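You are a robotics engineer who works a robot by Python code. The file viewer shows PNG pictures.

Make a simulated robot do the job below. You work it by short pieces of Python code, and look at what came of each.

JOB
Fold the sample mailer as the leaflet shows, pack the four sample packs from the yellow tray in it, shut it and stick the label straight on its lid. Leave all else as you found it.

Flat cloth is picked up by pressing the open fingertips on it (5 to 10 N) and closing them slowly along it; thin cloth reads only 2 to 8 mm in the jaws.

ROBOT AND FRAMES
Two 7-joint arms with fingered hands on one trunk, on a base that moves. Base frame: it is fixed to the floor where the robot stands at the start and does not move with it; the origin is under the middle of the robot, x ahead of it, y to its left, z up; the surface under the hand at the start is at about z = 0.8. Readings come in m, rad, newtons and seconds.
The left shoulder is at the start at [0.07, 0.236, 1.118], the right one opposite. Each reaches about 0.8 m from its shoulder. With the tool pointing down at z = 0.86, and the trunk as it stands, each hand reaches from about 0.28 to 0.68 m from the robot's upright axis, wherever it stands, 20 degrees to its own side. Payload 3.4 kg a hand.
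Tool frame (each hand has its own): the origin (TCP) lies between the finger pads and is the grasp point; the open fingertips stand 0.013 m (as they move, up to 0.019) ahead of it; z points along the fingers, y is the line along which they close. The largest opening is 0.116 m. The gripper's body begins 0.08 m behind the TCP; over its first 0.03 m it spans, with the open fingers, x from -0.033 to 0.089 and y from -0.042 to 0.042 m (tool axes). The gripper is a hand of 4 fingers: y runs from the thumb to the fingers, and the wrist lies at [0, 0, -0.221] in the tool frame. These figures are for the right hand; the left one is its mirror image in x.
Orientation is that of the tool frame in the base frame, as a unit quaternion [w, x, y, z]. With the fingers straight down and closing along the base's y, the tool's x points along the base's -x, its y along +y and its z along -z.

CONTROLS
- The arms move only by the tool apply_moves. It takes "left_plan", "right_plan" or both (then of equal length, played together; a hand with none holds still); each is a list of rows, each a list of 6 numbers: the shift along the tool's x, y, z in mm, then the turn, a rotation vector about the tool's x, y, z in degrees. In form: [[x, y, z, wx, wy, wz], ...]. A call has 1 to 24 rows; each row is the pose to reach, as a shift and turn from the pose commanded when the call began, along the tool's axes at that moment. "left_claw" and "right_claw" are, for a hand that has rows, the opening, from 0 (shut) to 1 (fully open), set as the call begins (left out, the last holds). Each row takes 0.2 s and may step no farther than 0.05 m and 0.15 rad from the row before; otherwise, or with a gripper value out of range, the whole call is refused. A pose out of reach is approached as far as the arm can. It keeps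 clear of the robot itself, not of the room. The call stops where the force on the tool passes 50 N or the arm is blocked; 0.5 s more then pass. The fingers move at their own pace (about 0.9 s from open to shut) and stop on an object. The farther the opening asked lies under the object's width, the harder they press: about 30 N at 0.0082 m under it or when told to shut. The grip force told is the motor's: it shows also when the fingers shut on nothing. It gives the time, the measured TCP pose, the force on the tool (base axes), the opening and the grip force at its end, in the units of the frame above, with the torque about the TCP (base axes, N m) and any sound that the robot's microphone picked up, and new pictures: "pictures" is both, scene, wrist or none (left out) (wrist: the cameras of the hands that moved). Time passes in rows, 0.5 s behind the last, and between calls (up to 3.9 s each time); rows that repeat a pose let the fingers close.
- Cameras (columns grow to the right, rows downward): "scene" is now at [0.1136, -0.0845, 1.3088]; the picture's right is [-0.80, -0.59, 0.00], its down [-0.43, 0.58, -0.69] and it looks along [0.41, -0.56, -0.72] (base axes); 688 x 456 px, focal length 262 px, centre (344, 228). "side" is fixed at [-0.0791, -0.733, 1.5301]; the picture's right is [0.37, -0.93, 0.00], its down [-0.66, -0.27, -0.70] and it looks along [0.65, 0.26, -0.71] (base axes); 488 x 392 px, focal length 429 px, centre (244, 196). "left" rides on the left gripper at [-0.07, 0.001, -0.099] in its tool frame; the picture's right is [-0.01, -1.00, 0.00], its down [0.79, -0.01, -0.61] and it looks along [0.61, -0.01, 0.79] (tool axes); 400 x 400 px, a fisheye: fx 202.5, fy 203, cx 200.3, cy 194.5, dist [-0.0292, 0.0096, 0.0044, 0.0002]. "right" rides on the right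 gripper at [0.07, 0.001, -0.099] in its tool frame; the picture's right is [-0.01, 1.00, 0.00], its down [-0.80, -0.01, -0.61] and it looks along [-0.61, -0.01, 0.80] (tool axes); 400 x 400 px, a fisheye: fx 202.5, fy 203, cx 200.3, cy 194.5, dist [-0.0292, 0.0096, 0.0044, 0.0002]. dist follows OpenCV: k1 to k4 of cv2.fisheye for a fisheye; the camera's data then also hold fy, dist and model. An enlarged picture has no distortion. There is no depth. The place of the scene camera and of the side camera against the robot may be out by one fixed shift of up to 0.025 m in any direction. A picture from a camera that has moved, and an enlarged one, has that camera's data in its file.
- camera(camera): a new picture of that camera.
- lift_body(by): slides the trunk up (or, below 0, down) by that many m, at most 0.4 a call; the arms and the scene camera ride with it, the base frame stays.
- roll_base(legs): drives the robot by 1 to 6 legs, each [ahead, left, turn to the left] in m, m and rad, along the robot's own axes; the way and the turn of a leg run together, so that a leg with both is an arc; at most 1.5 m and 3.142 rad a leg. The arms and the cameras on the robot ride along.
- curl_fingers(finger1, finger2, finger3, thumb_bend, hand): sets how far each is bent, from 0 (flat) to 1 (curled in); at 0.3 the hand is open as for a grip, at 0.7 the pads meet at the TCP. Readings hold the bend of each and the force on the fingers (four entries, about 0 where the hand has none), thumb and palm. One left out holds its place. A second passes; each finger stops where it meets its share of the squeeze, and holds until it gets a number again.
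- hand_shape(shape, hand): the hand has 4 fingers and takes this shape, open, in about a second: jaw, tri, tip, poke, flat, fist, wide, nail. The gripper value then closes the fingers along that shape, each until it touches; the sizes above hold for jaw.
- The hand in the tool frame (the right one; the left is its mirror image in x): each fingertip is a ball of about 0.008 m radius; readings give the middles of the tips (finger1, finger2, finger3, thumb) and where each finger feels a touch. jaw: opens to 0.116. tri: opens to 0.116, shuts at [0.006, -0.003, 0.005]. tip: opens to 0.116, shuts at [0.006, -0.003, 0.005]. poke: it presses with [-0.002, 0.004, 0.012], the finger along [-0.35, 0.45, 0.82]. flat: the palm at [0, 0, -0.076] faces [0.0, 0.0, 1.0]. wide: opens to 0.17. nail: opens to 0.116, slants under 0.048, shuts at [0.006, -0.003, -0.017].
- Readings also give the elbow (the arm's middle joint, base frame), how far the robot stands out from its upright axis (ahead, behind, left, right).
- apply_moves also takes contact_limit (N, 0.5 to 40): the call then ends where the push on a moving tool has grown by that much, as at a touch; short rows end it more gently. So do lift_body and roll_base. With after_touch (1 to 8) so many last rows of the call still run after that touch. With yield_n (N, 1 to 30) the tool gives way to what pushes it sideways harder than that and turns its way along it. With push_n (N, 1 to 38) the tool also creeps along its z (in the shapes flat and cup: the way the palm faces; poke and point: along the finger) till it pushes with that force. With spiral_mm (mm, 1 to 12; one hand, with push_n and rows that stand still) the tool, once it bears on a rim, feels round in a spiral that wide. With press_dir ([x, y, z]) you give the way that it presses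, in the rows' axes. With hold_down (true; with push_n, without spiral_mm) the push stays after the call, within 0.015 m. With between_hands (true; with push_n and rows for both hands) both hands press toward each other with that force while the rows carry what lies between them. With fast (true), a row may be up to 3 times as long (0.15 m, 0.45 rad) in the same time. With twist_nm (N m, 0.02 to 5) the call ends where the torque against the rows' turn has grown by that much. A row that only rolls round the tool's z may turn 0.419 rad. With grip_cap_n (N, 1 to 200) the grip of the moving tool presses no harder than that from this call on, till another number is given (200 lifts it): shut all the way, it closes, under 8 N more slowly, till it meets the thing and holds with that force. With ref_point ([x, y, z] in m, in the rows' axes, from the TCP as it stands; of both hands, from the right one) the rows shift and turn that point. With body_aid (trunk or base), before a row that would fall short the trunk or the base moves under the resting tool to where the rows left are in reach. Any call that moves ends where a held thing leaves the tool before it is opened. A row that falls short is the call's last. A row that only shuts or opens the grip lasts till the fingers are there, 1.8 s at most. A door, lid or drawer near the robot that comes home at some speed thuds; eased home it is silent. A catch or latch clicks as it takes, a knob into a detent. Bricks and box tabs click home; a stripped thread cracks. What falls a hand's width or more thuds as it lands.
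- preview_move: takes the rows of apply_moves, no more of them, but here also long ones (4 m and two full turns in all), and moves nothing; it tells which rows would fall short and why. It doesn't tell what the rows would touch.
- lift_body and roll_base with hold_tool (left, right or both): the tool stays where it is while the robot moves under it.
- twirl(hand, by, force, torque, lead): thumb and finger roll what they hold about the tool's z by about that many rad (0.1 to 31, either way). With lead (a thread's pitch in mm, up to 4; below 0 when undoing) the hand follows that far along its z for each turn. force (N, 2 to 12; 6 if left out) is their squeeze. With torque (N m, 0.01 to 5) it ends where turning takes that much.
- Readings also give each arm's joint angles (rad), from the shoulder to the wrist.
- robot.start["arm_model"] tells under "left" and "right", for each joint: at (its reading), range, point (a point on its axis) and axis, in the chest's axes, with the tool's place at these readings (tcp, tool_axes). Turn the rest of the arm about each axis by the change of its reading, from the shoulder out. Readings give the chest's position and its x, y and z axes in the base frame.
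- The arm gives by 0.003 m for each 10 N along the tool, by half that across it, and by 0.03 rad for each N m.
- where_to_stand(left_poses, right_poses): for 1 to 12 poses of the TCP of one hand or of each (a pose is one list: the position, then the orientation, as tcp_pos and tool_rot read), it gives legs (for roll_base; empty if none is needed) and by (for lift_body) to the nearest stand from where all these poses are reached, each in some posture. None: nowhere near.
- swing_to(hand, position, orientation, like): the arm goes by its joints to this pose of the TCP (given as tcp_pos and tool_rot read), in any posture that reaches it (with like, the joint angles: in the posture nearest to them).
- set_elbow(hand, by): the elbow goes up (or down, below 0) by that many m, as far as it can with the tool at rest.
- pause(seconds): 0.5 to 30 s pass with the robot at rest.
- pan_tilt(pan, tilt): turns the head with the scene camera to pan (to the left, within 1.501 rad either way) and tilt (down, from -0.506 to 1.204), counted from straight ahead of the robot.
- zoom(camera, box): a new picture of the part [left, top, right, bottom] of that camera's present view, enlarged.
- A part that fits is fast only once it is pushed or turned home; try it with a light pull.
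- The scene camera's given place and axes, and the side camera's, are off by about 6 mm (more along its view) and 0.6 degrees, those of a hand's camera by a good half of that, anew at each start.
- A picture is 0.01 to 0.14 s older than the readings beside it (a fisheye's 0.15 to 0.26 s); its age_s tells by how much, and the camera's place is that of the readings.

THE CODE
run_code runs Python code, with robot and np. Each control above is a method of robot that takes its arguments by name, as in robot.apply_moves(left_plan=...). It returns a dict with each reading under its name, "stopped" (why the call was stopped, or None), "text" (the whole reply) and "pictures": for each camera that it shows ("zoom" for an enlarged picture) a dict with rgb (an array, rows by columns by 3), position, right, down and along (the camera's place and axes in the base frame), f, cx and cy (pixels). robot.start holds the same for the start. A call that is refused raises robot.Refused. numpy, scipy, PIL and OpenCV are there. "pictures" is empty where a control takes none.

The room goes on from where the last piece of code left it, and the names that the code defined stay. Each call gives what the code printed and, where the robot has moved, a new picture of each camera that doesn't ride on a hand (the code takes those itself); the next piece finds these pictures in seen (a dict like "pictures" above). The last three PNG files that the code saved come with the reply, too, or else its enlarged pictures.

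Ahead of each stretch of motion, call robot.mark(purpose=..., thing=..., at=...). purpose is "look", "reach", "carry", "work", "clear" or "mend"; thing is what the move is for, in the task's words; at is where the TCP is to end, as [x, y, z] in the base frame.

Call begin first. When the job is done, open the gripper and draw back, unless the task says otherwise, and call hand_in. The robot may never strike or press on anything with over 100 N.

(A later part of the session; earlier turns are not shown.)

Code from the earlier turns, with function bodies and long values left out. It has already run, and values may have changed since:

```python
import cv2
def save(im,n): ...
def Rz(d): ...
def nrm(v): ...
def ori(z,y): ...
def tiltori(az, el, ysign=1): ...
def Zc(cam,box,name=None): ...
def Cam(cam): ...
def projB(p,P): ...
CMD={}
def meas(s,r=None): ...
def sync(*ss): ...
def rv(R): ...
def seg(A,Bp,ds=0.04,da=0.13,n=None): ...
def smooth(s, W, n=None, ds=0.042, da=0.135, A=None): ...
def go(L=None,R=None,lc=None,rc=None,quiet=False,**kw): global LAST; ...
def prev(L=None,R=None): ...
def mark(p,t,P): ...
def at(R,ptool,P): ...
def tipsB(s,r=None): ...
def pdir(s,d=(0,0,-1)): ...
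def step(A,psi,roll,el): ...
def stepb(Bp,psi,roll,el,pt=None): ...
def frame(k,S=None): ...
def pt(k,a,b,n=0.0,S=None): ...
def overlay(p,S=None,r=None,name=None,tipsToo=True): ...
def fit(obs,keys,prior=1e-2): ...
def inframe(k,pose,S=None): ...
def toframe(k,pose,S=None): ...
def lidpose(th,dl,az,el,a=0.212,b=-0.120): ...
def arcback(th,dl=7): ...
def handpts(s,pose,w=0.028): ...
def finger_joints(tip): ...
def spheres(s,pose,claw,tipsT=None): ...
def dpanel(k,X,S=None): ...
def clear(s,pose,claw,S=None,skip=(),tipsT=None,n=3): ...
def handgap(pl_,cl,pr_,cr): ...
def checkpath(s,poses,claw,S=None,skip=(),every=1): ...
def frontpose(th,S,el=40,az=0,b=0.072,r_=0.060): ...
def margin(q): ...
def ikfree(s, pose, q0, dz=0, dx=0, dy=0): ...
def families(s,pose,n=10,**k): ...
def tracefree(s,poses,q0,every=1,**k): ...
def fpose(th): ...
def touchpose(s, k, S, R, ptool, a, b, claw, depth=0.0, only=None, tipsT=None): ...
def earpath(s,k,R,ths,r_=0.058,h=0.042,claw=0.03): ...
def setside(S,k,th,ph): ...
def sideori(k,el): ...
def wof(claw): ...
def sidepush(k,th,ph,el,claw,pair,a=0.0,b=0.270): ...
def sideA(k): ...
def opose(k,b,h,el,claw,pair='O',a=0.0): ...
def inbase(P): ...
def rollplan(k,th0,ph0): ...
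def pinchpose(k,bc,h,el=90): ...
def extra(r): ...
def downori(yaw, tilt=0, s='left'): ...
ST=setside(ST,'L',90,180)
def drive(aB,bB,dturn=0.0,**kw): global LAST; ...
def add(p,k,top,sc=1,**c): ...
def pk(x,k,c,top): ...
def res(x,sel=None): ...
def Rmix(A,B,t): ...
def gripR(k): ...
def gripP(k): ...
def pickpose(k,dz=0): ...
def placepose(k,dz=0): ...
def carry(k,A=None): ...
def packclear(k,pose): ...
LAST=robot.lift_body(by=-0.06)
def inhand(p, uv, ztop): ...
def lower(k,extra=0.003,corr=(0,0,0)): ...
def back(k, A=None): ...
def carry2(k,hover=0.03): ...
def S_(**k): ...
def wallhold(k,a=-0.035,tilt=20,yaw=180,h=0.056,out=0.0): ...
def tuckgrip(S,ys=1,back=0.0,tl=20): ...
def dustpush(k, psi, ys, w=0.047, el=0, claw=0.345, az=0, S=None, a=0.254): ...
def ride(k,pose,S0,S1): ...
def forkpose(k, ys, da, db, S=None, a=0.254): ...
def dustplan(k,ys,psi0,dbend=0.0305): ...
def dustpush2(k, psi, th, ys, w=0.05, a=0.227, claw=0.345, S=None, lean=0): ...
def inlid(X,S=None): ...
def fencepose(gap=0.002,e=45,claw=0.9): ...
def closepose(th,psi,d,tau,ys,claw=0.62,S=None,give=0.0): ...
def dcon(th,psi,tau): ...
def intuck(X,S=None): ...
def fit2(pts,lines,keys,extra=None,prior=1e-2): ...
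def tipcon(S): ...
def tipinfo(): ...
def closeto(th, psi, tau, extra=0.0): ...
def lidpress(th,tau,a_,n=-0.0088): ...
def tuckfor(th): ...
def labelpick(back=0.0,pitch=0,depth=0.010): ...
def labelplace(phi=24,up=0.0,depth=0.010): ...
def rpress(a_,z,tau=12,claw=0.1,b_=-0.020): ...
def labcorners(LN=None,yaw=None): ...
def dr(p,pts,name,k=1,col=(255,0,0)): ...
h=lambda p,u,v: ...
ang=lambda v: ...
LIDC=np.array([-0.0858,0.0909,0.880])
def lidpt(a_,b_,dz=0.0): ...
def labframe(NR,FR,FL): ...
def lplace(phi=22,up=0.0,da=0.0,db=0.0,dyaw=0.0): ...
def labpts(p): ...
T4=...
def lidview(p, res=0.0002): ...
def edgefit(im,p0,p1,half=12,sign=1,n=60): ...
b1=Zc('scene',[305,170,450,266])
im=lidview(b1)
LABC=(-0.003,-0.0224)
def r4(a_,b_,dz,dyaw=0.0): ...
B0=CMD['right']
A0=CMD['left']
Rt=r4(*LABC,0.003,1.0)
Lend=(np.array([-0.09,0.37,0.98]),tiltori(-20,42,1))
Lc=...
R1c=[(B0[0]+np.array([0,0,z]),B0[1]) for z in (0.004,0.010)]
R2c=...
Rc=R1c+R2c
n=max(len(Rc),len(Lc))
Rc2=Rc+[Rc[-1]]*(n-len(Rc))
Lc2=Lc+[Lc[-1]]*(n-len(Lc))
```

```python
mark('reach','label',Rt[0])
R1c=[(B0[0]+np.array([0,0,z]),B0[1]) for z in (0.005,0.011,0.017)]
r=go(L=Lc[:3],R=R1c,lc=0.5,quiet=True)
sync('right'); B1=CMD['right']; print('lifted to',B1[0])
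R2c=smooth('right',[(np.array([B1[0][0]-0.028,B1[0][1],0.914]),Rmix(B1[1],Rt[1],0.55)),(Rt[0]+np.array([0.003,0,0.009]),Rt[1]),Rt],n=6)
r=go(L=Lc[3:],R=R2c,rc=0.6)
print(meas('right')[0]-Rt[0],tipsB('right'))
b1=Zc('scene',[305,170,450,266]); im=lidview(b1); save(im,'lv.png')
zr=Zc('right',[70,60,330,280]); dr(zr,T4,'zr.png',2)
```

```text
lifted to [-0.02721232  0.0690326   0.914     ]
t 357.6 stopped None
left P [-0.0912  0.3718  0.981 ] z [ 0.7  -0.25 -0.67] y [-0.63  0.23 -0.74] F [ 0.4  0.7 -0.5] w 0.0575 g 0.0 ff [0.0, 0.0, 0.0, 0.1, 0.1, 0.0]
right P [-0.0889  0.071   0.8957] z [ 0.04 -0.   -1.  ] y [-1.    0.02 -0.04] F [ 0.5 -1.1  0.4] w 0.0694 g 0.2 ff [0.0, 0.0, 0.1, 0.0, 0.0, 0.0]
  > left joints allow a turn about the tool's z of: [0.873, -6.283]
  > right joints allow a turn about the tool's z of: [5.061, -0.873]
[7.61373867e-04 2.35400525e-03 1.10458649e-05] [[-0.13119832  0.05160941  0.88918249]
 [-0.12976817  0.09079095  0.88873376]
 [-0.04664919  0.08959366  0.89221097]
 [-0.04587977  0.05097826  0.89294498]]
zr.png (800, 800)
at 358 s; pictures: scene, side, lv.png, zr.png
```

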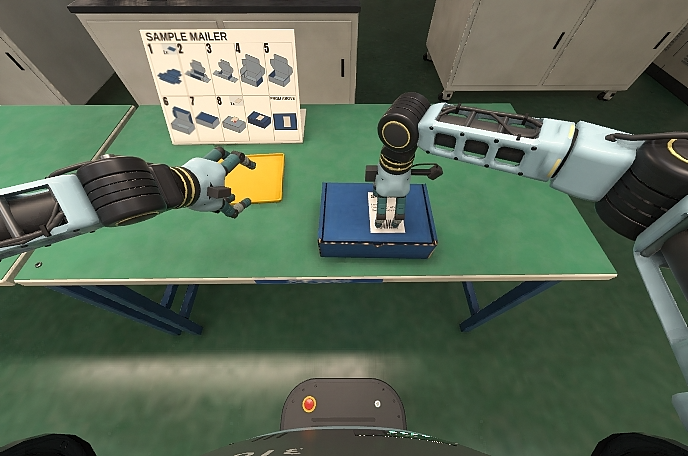

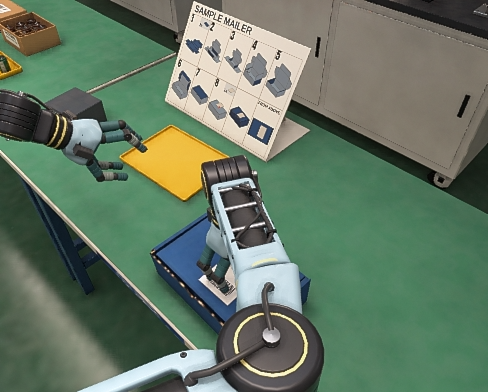

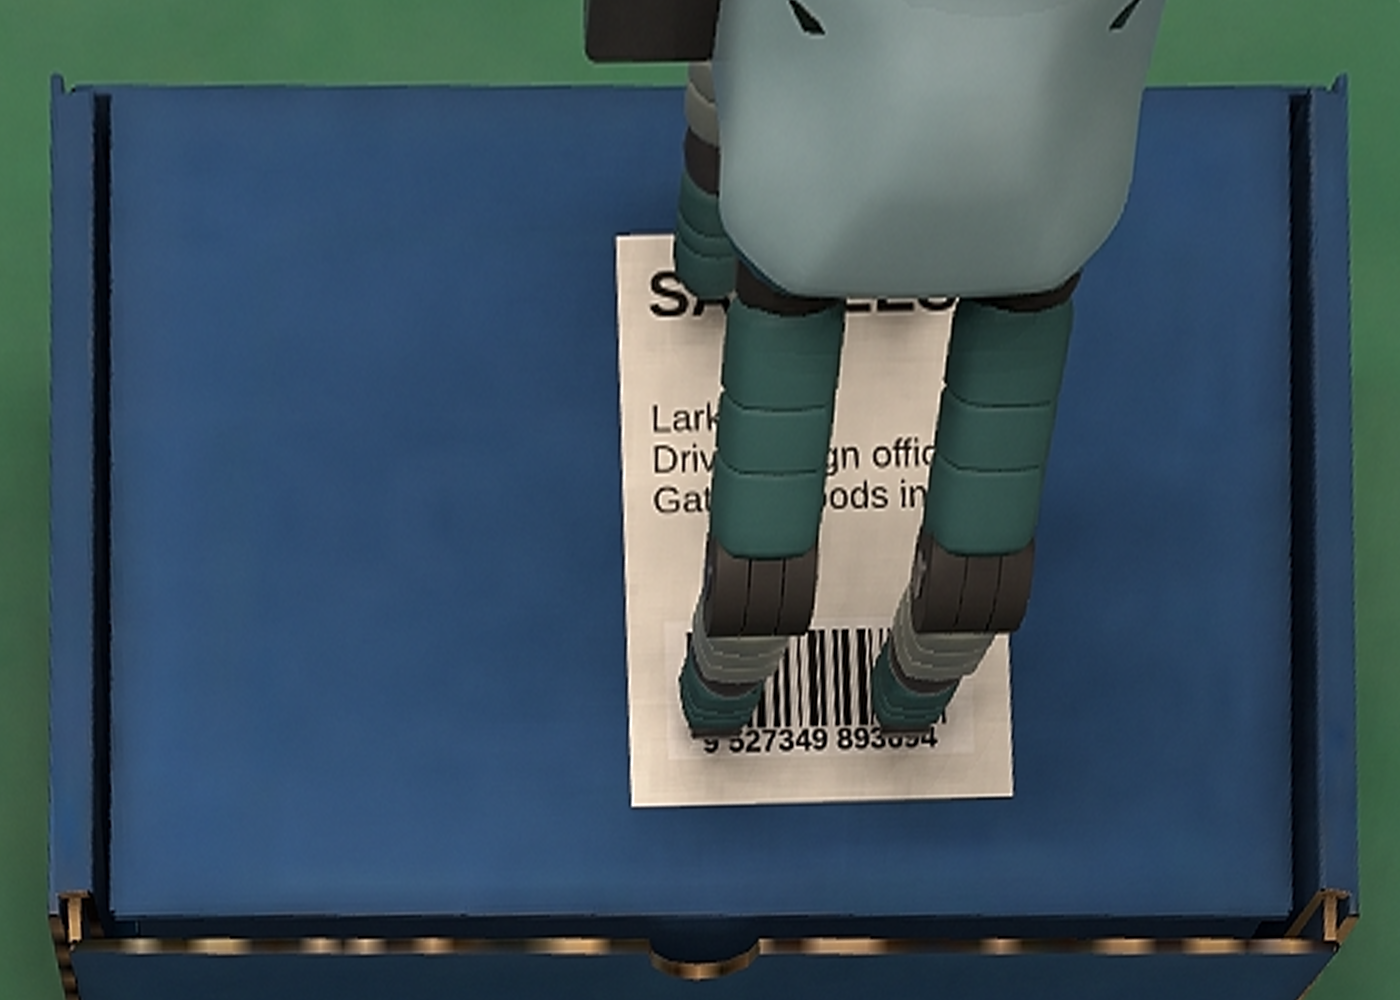

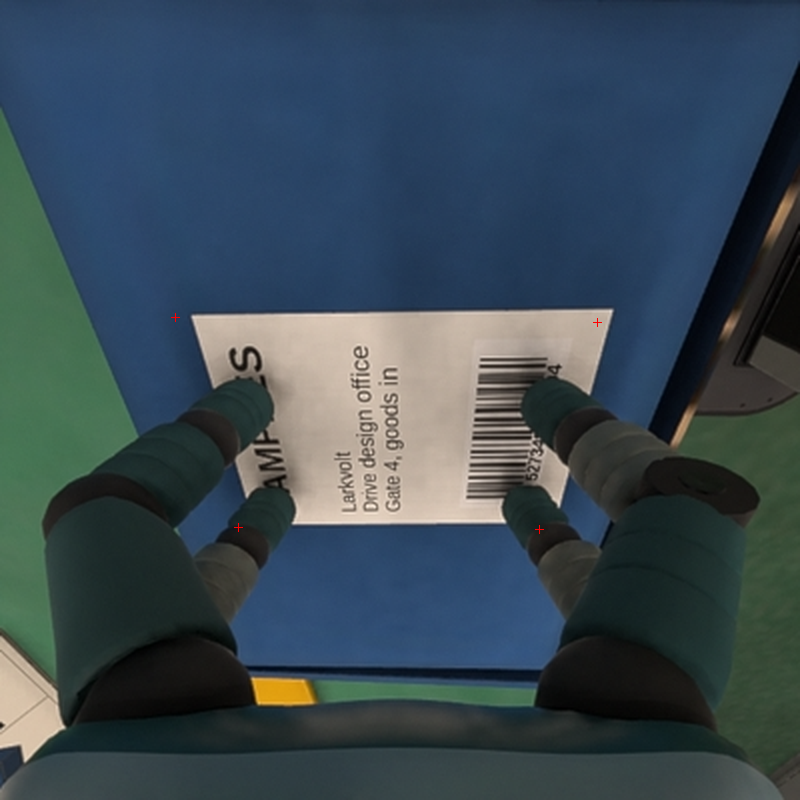

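```python
sync('right'); P,R=CMD['right']
c=lidpt(*LABC); c[2]=P[2]
def nud(t,dz=-0.003):
    Q=Rz(-1.7*t); return (c+Q@(P-c)+np.array([0.0030*t,0.0026*t,dz]),Q@R)
rowsR=[nud(0)]*5+[nud(t) for t in (0.25,0.5,0.75,1.0,1.0)]
mark('work','label',rowsR[-1][0])
r=go(R=rowsR,push_n=2.5,press_dir=pdir('right'))
print(meas('right')[0]-P,np.degrees(rv(meas('right')[1]@R.T)),tipsB('right'))
b1=Zc('scene',[305,170,450,266]); im=lidview(b1); save(im,'lv.png')
zr=Zc('right',[70,60,330,280]); dr(zr,T4,'zr.png',2)
```

```text
t 360.0 stopped None
left P [-0.0912  0.3718  0.9809] z [ 0.7  -0.24 -0.67] y [-0.63  0.23 -0.74] F [-0.3 -0.  -0.5] w 0.0575 g 0.1 ff [0.0, 0.1, 0.0, 0.1, 0.1, 0.0]
right P [-0.0872  0.0735  0.8924] z [ 0.03 -0.01 -1.  ] y [-1.    0.04 -0.03] F [-0.1 -0.7  1.2] w 0.0693 g 0.1 ff [0.5, 0.7, 0.2, 0.1, 0.0, 0.0]
  > right joints allow a turn about the tool's z of: [5.061, -0.873]
[ 0.00167235  0.00251858 -0.0033    ] [-0.12517538  0.38078357 -1.49781348] [[-0.13080942  0.05635826  0.8860753 ]
 [-0.13003058  0.09425923  0.88608105]
 [-0.04452863  0.09099343  0.88858908]
 [-0.04476366  0.05237274  0.88940569]]
zr.png (800, 800)
at 360 s; pictures: scene, side, lv.png, zr.png
```

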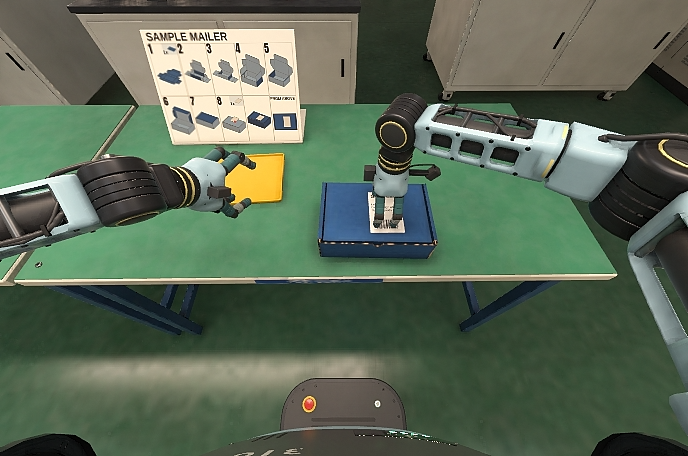

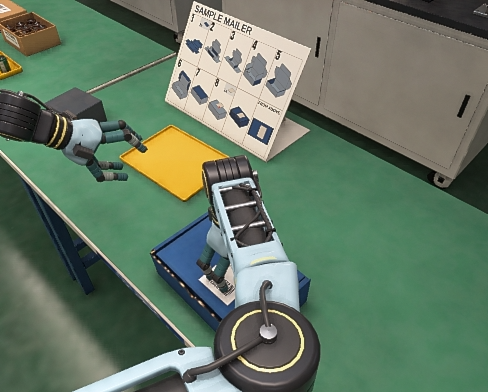

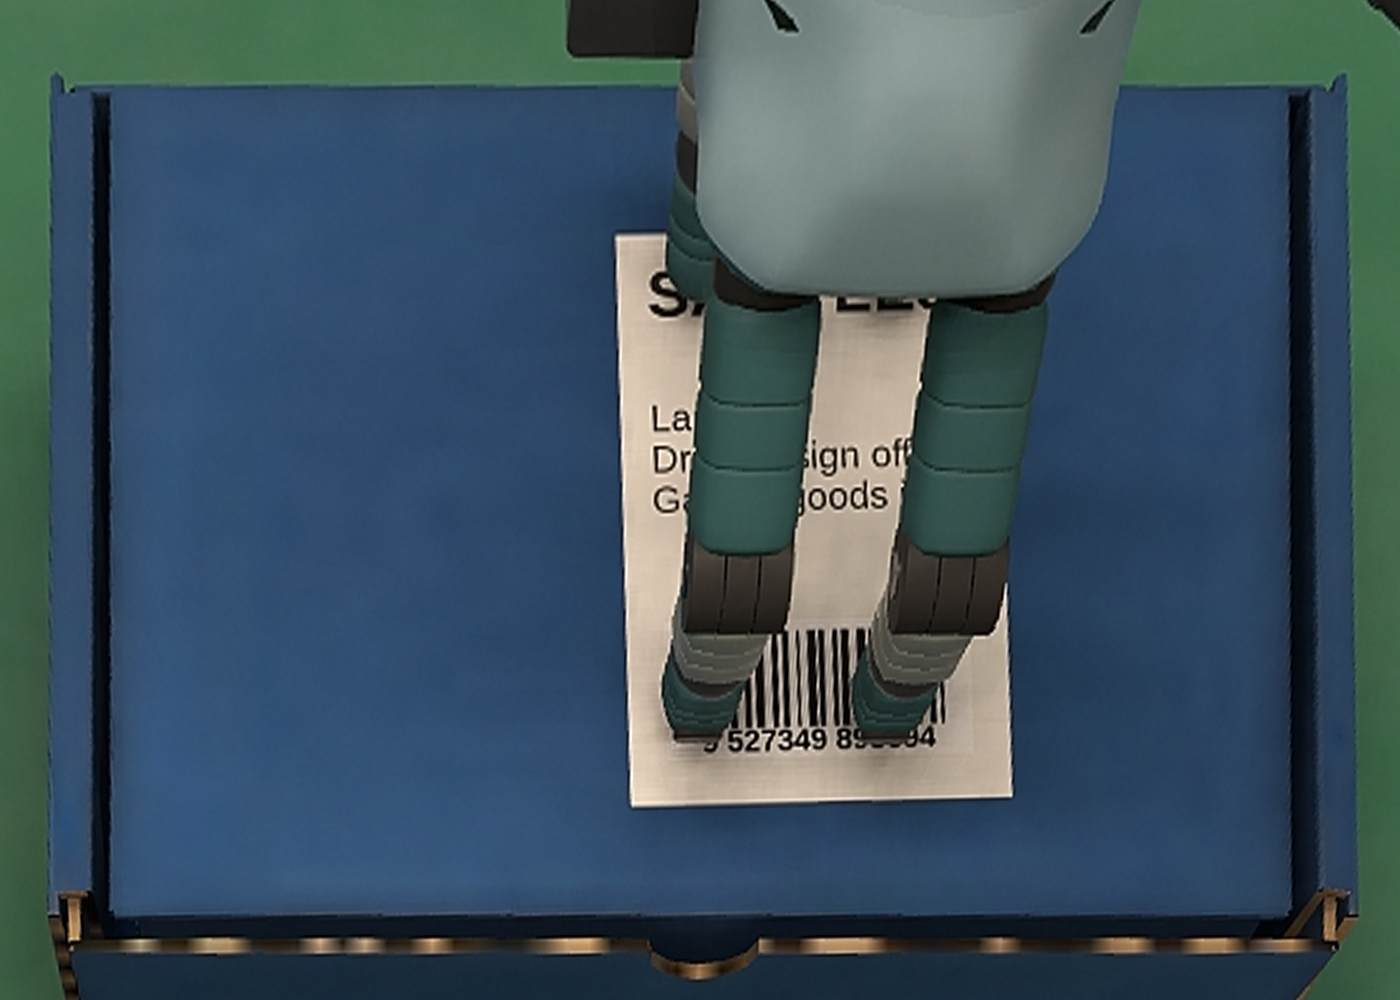

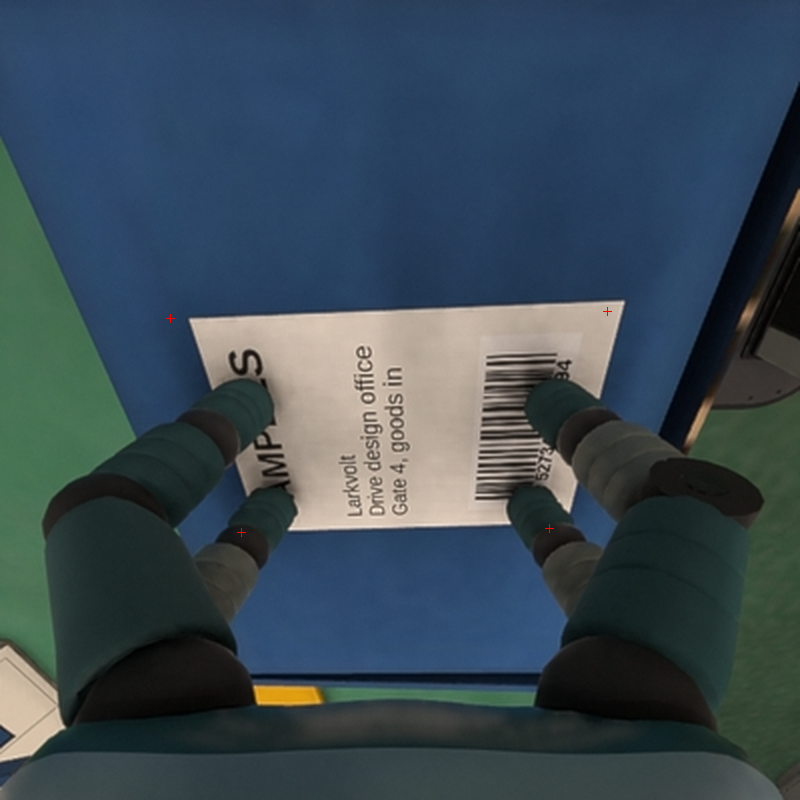

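```python
sync('right'); P,R=CMD['right']
c=lidpt(*LABC); c[2]=P[2]
rowsR=[nud(0,-0.0015)]*6+[nud(t,-0.0015) for t in (0.25,0.5,0.75,1.0)]
mark('work','label',rowsR[-1][0])
r=go(R=rowsR,push_n=3.5,press_dir=pdir('right'))
print(meas('right')[0]-P,np.degrees(rv(meas('right')[1]@R.T)),tipsB('right'))
b1=Zc('scene',[305,170,450,266]); im=lidview(b1); save(im,'lv.png')
zr=Zc('right',[70,60,330,280]); dr(zr,T4,'zr.png',2)
```

```text
t 362.4 stopped None
left P [-0.0914  0.3718  0.9809] z [ 0.7  -0.24 -0.67] y [-0.63  0.23 -0.74] F [-1.1 -0.   0. ] w 0.0575 g 0.2 ff [0.0, 0.0, 0.0, 0.1, 0.0, 0.0]
right P [-0.0834  0.0743  0.8927] z [ 0.03 -0.   -1.  ] y [-1.    0.07 -0.03] F [-1.3  0.2  2.7] w 0.0692 g 0.0 ff [0.1, 1.3, 0.7, 0.0, 0.1, 0.0]
  > right joints allow a turn about the tool's z of: [5.061, -0.873]
[0.00387538 0.00082547 0.0003    ] [ 0.15879492  0.18318944 -1.65080772] [[-0.12742903  0.05846359  0.88646971]
 [-0.1253761   0.09611303  0.88668244]
 [-0.03917982  0.09042058  0.88852837]
 [-0.04152373  0.05199193  0.8895107 ]]
zr.png (800, 800)
at 362 s; pictures: scene, side, lv.png, zr.png
```

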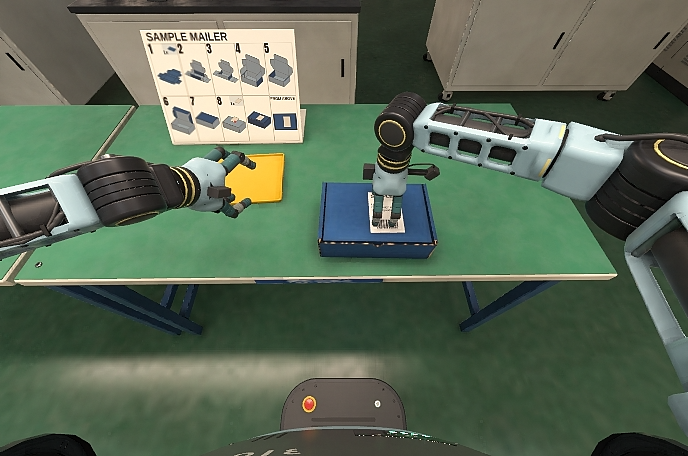

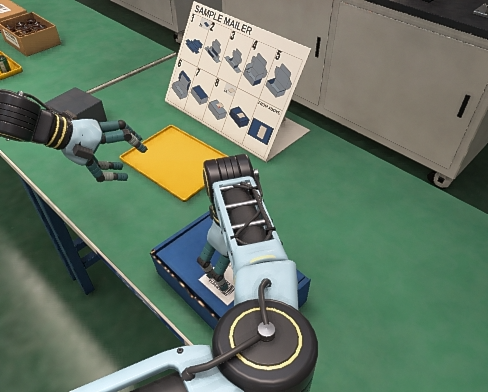

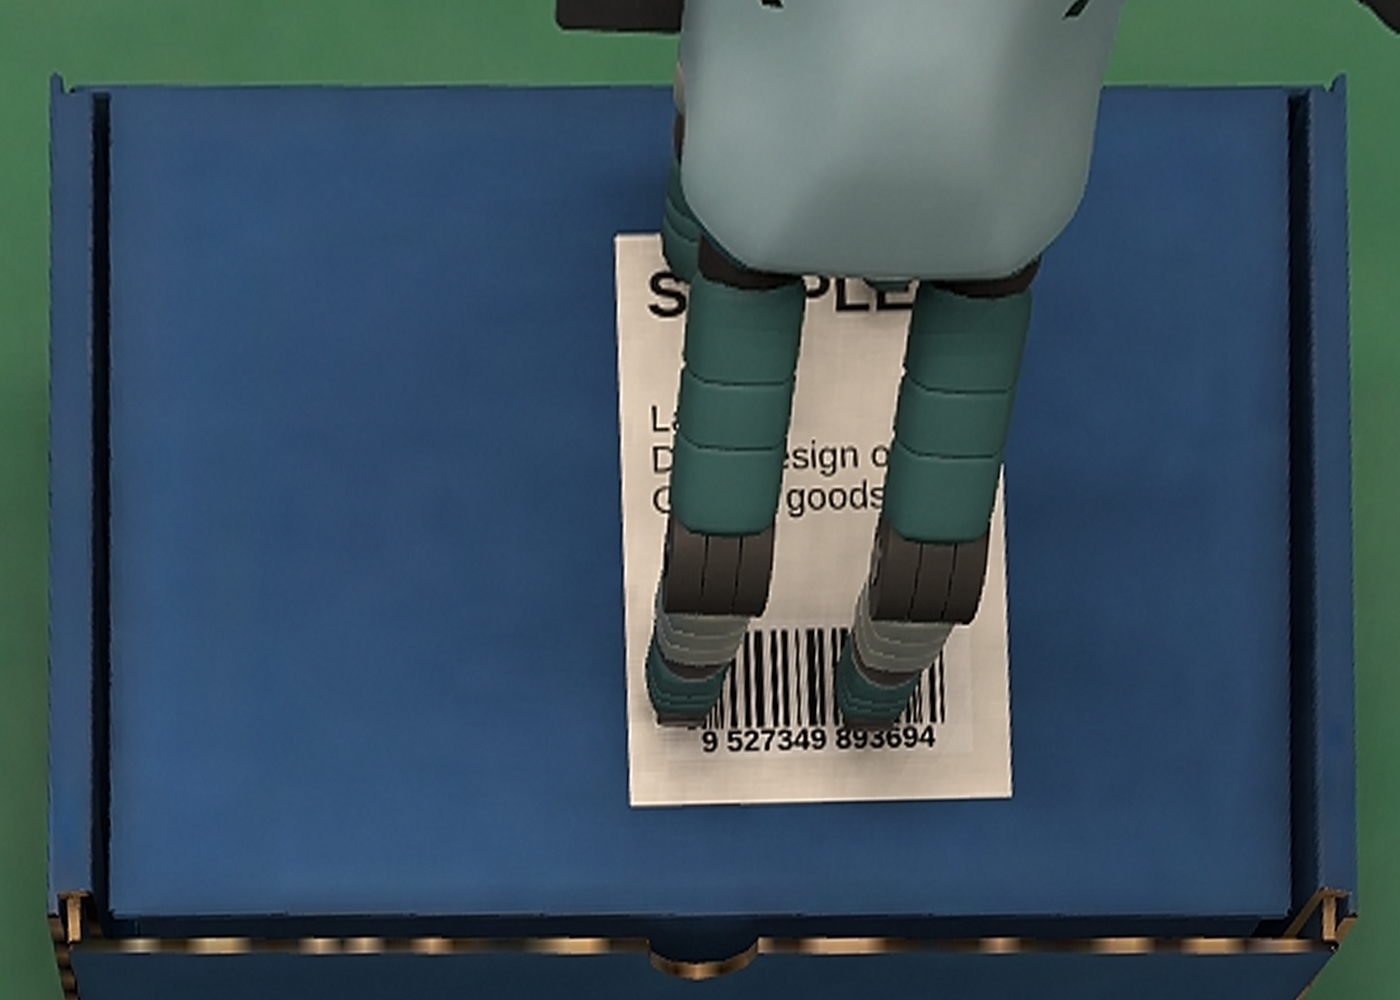

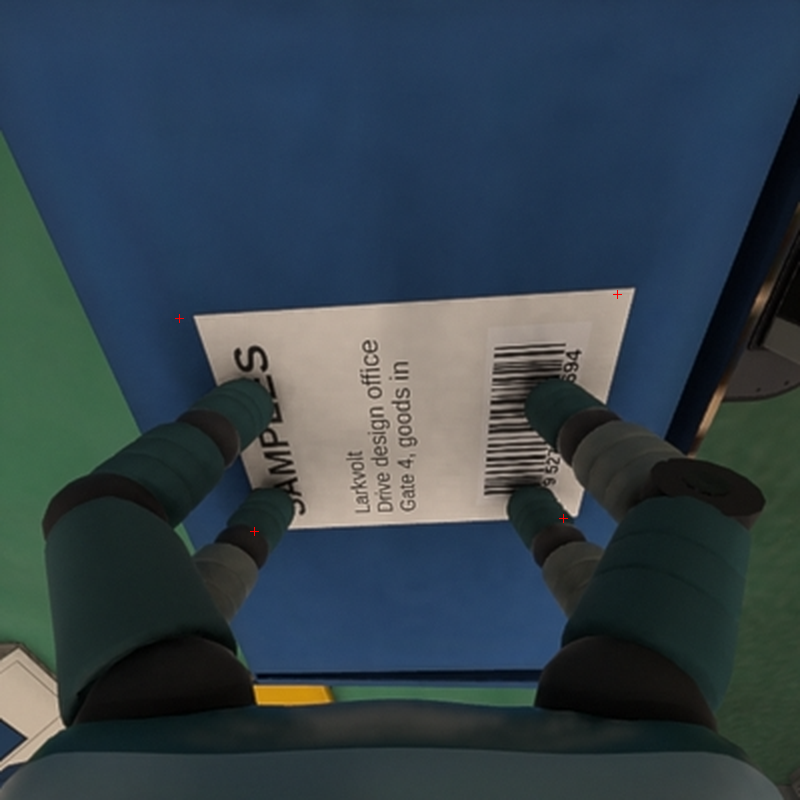

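```python
sync('right'); P,R=CMD['right']
LY=1.4
def onlab(u,v,z):
    d=Rz(LY)@np.array([u,v,0]); p=r4(LABC[0]+d[0],LABC[1]+d[1],0,LY); return (np.array([p[0][0],p[0][1],z]),p[1])
Q1=onlab(0,0.011,P[2]); print(Q1[0]-P)
rowsR=seg((P,R),Q1,n=2)+[Q1]*6
mark('work','label',Q1[0])
r=go(R=rowsR,rc=0.67,push_n=9,press_dir=pdir('right'))
print(tipsB('right'),r.get('right_mean force'))
b1=Zc('scene',[305,170,450,266]); im=lidview(b1); save(im,'lv.png')
zr=Zc('right',[70,60,330,280]); dr(zr,T4,'zr.png',2)
```

```text
[-0.00623232  0.00530046  0.        ]
t 364.3 stopped None
left P [-0.0916  0.3716  0.9805] z [ 0.7  -0.24 -0.67] y [-0.63  0.23 -0.74] F [-0.4  0.5 -0.1] w 0.0575 g 0.0 ff [0.0, 0.1, 0.1, 0.0, 0.0, 0.1]
right P [-0.0881  0.0807  0.8918] z [ 0.04 -0.   -1.  ] y [-1.    0.01 -0.04] F [ 1.5 -0.8  9.4] w 0.0766 g 0.0 ff [7.9, 0.1, 0.8, 0.1, 0.1, 0.1]
  > right joints allow a turn about the tool's z of: [5.061, -0.873]
[[-0.13395765  0.06197838  0.88597803]
 [-0.13544861  0.09949831  0.88620688]
 [-0.04006897  0.09893042  0.88849881]
 [-0.04130613  0.06234398  0.88926794]] [1.68, -1.01, 8.25]
zr.png (800, 800)
at 364 s; pictures: scene, side, lv.png, zr.png
```

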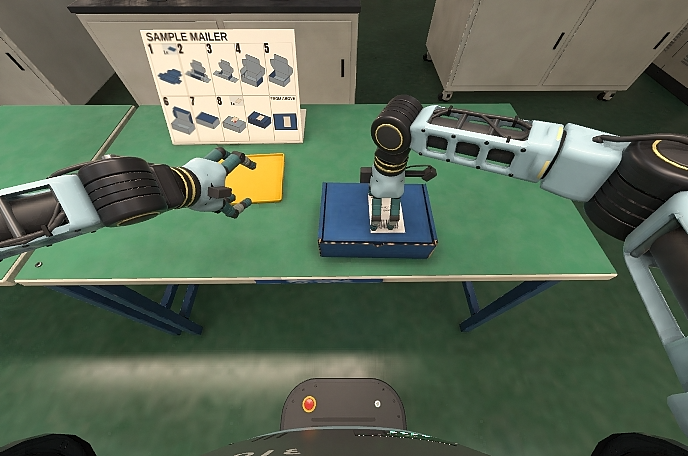

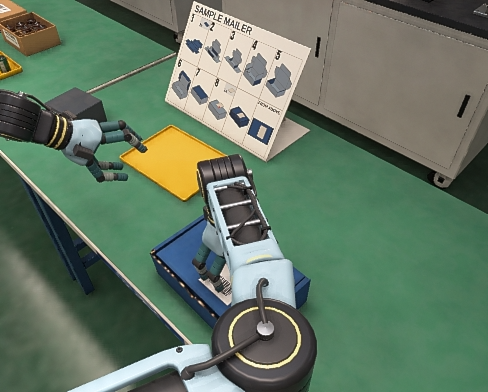

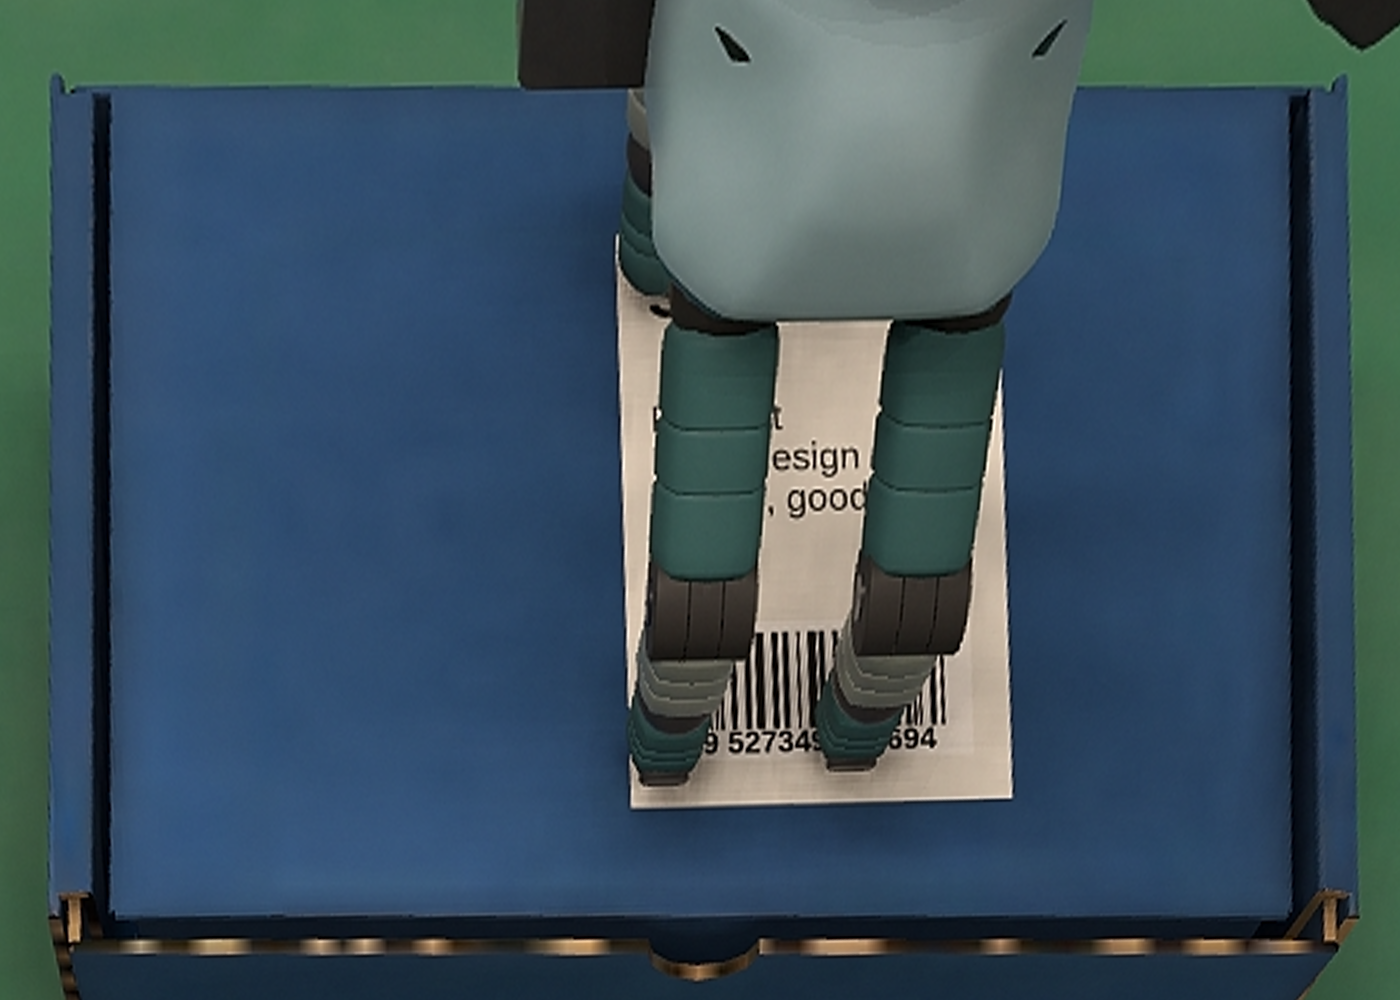

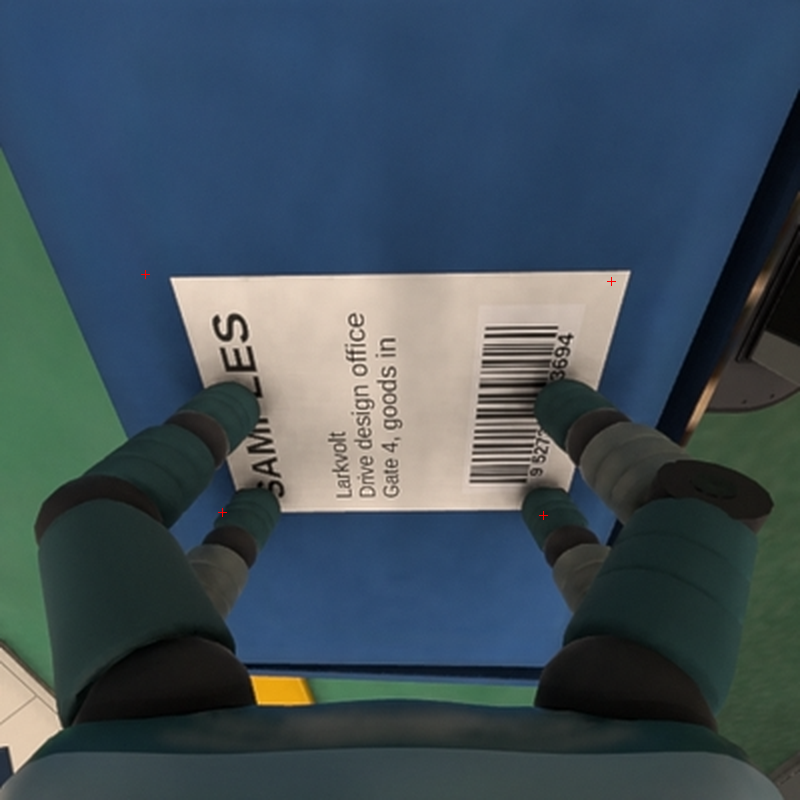

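```python
sync('right'); P,R=CMD['right']
r=go(R=[(P,R)]*5,rc=0.08,push_n=9,press_dir=pdir('right'))
print(tipsB('right'),r.get('right_mean force'))
b1=Zc('scene',[305,170,450,266]); im=lidview(b1); save(im,'lv.png')
zr=Zc('right',[70,60,330,280]); dr(zr,T4,'zr.png',2)
```

```text
t 366.4 stopped stopped in row 5 (right hand): the held thing left the tool; the commanded pose is now the measured one
left P [-0.0912  0.3715  0.9806] z [ 0.7  -0.24 -0.67] y [-0.63  0.23 -0.74] F [-0.1 -0.1 -0.2] w 0.0575 g 0.1 ff [0.1, 0.0, 0.0, 0.0, 0.0, 0.0]
right P [-0.0911  0.0796  0.891 ] z [ 0.04 -0.   -1.  ] y [-1.    0.02 -0.04] F [-0.4 -0.7 -0.6] w 0.0091 g 13.2 ff [0.0, 0.0, 0.0, 0.0, 0.0, 0.0]
  > right joints allow a turn about the tool's z of: [5.061, -0.873]
  > stopped in row 5 (right hand): the held thing left the tool; the commanded pose is now the measured one
[[-0.099391    0.06028761  0.88982542]
 [-0.09596026  0.09883723  0.88915694]
 [-0.08605184  0.09878172  0.88914705]
 [-0.08764566  0.06090207  0.88918554]] [-1.85, 1.1, 9.49]
zr.png (800, 800)
at 366 s; pictures: scene, side, lv.png, zr.png
```

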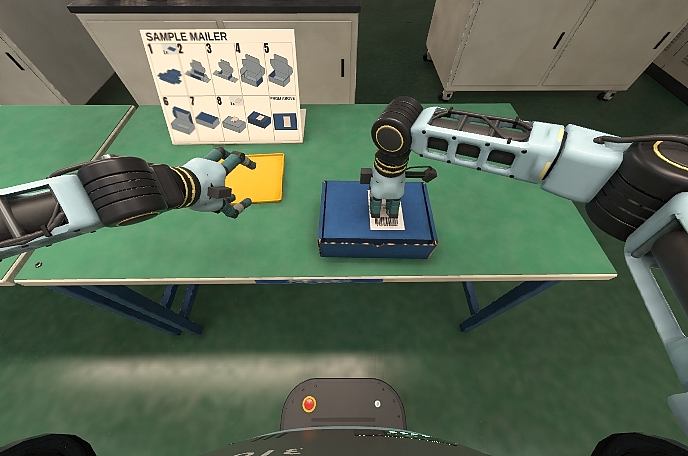

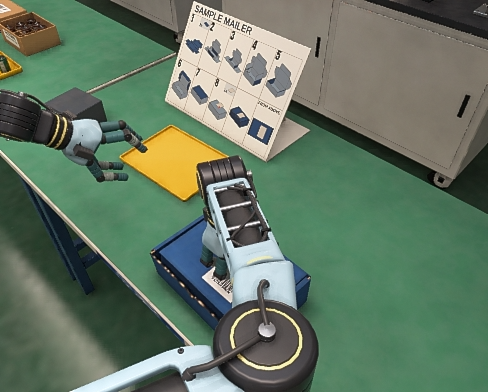

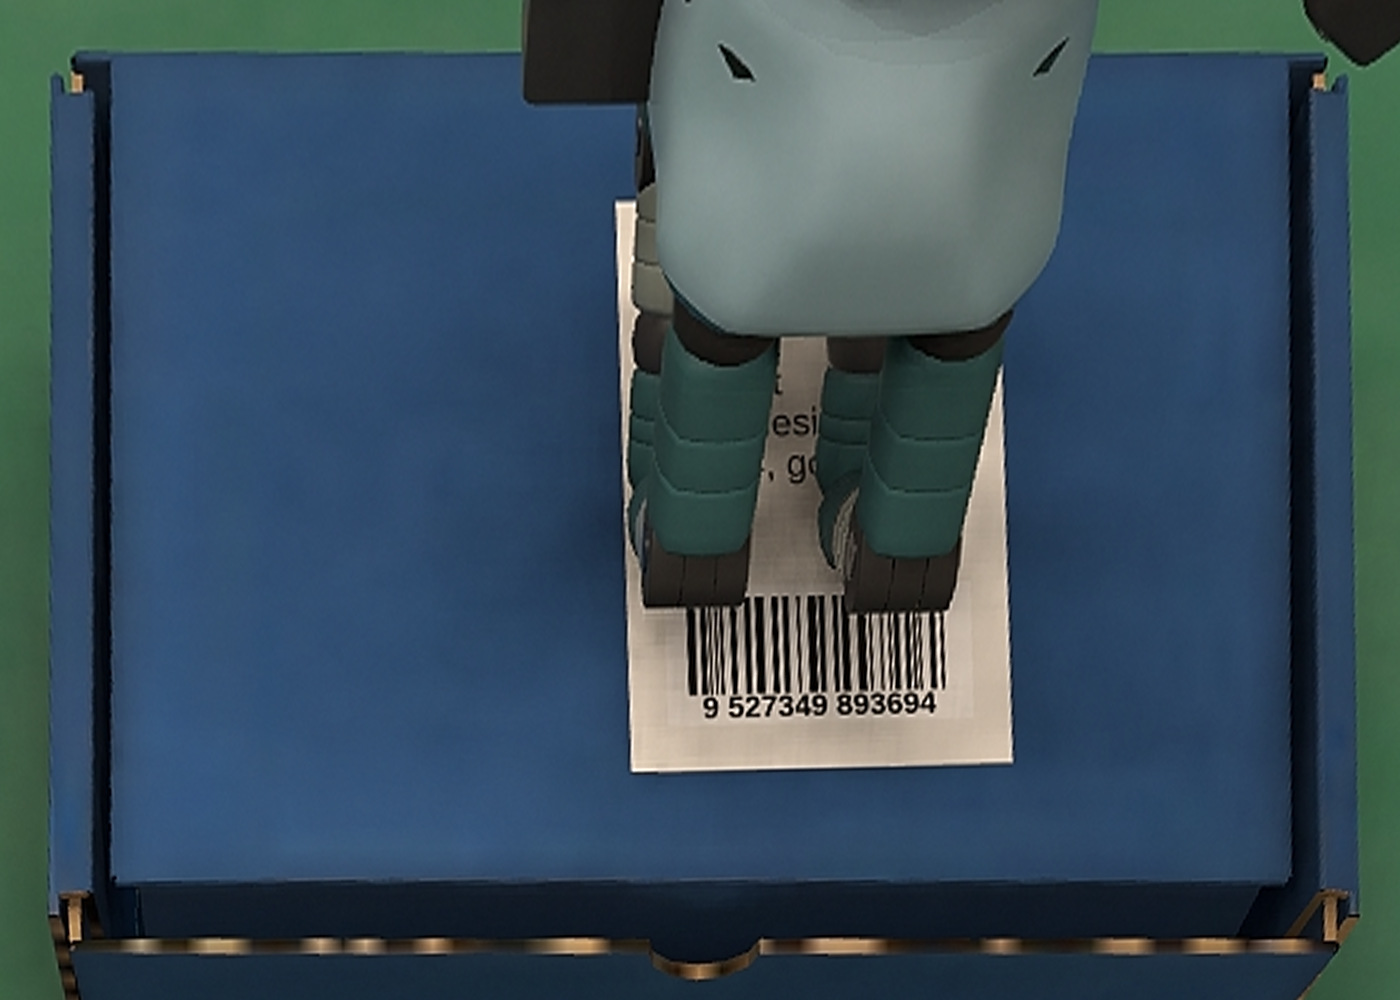

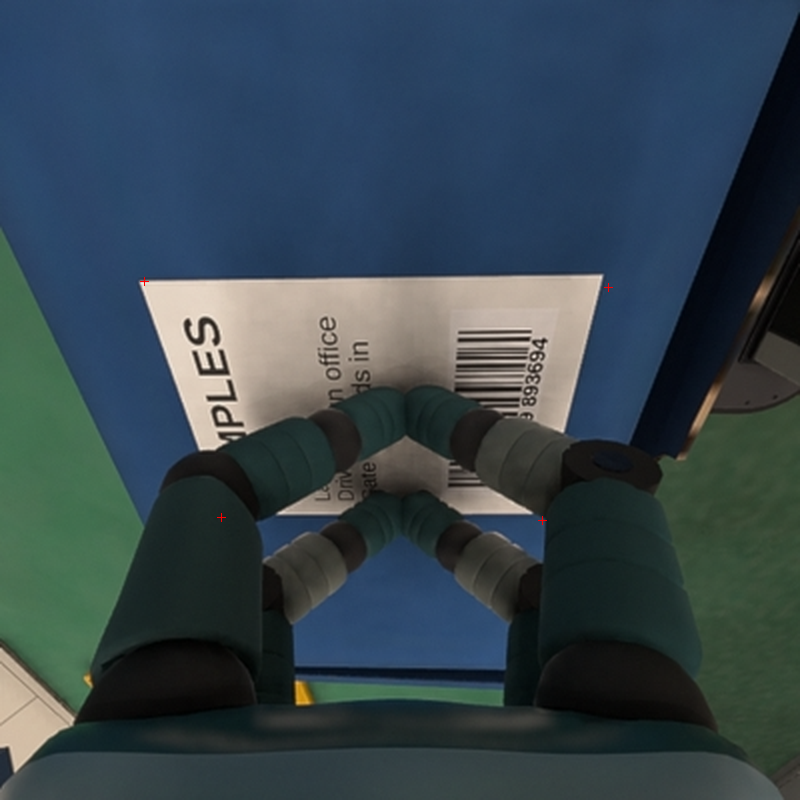

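```python
b1=Zc('scene',[305,165,450,266]); dr(b1,[],'b1.png',2)
b2=Zc('side',[140,190,325,338]); dr(b2,[],'b2.png',2)
pL=Cam('left'); dr(pL,[],'pL.png',3)
print(r['text'][:1500])
```

```text
b1.png (1376, 912)
b2.png (976, 784)
pL.png (1200, 1200)
time: 366.4
left_tcp_pos: [0.4479, -0.2629, 0.9806]
left_tool_rot: [0.169, -0.373, 0.834, -0.371]
left_contact_force: [-0.1, -0.1, -0.2]
left_mean force: [0.01, -0.08, -0.04]
left_torque: [-0.02, 0.0, -0.02]
left_gripper_width: 0.0575
left_grasp_force: 0.1
left_shape: jaw
left_bend: [0.5, 0.5, 0.5, 0.5]
left_finger forces: [0.1, 0.0, 0.0, 0.0, 0.0, 0.0]
left_fingertips: [[-0.0196, 0.037, 0.005], [0.019, 0.0356, 0.0049], [0.0185, -0.0366, 0.0035], [-0.0186, -0.0366, 0.0051]]
left_joint angles: [1.484, 1.323, -1.695, 2.302, 0.74, -0.831, -2.173]
left_elbow: [0.2387, 0.1348, 1.1738]
right_tcp_pos: [0.3377, -0.5332, 0.891]
right_tool_rot: [0.01, -0.551, 0.834, -0.017]
right_contact_force: [-0.6, -0.5, -0.6]
right_mean force: [-1.85, 1.1, 9.49]
right_torque: [-0.03, 0.03, 0.02]
right_gripper_width: 0.0091
right_grasp_force: 13.2
right_shape: jaw
right_bend: [0.71, 0.72, 0.72, 0.79]
right_finger forces: [0.0, 0.0, 0.0, 0.0, 0.0, 0.0]
right_fingertips: [[0.0194, 0.008, 0.0009], [-0.0192, 0.0052, 0.0016], [-0.0193, -0.0047, 0.002], [0.0186, -0.0037, 0.002]]
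right_joint angles: [1.47, 0.45, -1.667, 1.482, 1.456, -1.405, -2.091]
right_elbow: [0.0698, -0.6855, 1.1584]
right joints allow a turn about the tool's z of: [5.061, -0.873]
trunk travel left (down, up): [-0.695, 0.245]
robot x, y, heading: [-0.1026, -0.2559, -0.4]
stands out: [0.564, 0.263, 0.56, 0.395]
chest position: [-0.0984, -0.2561, 1.1886]
chest axes: [[0.9222, -0.3866, -0.0026], [0.3866, 0.9222, -0.0008], [0.0027, -0.0003
at 366 s; pictures: b1.png, b2.png, pL.png
```

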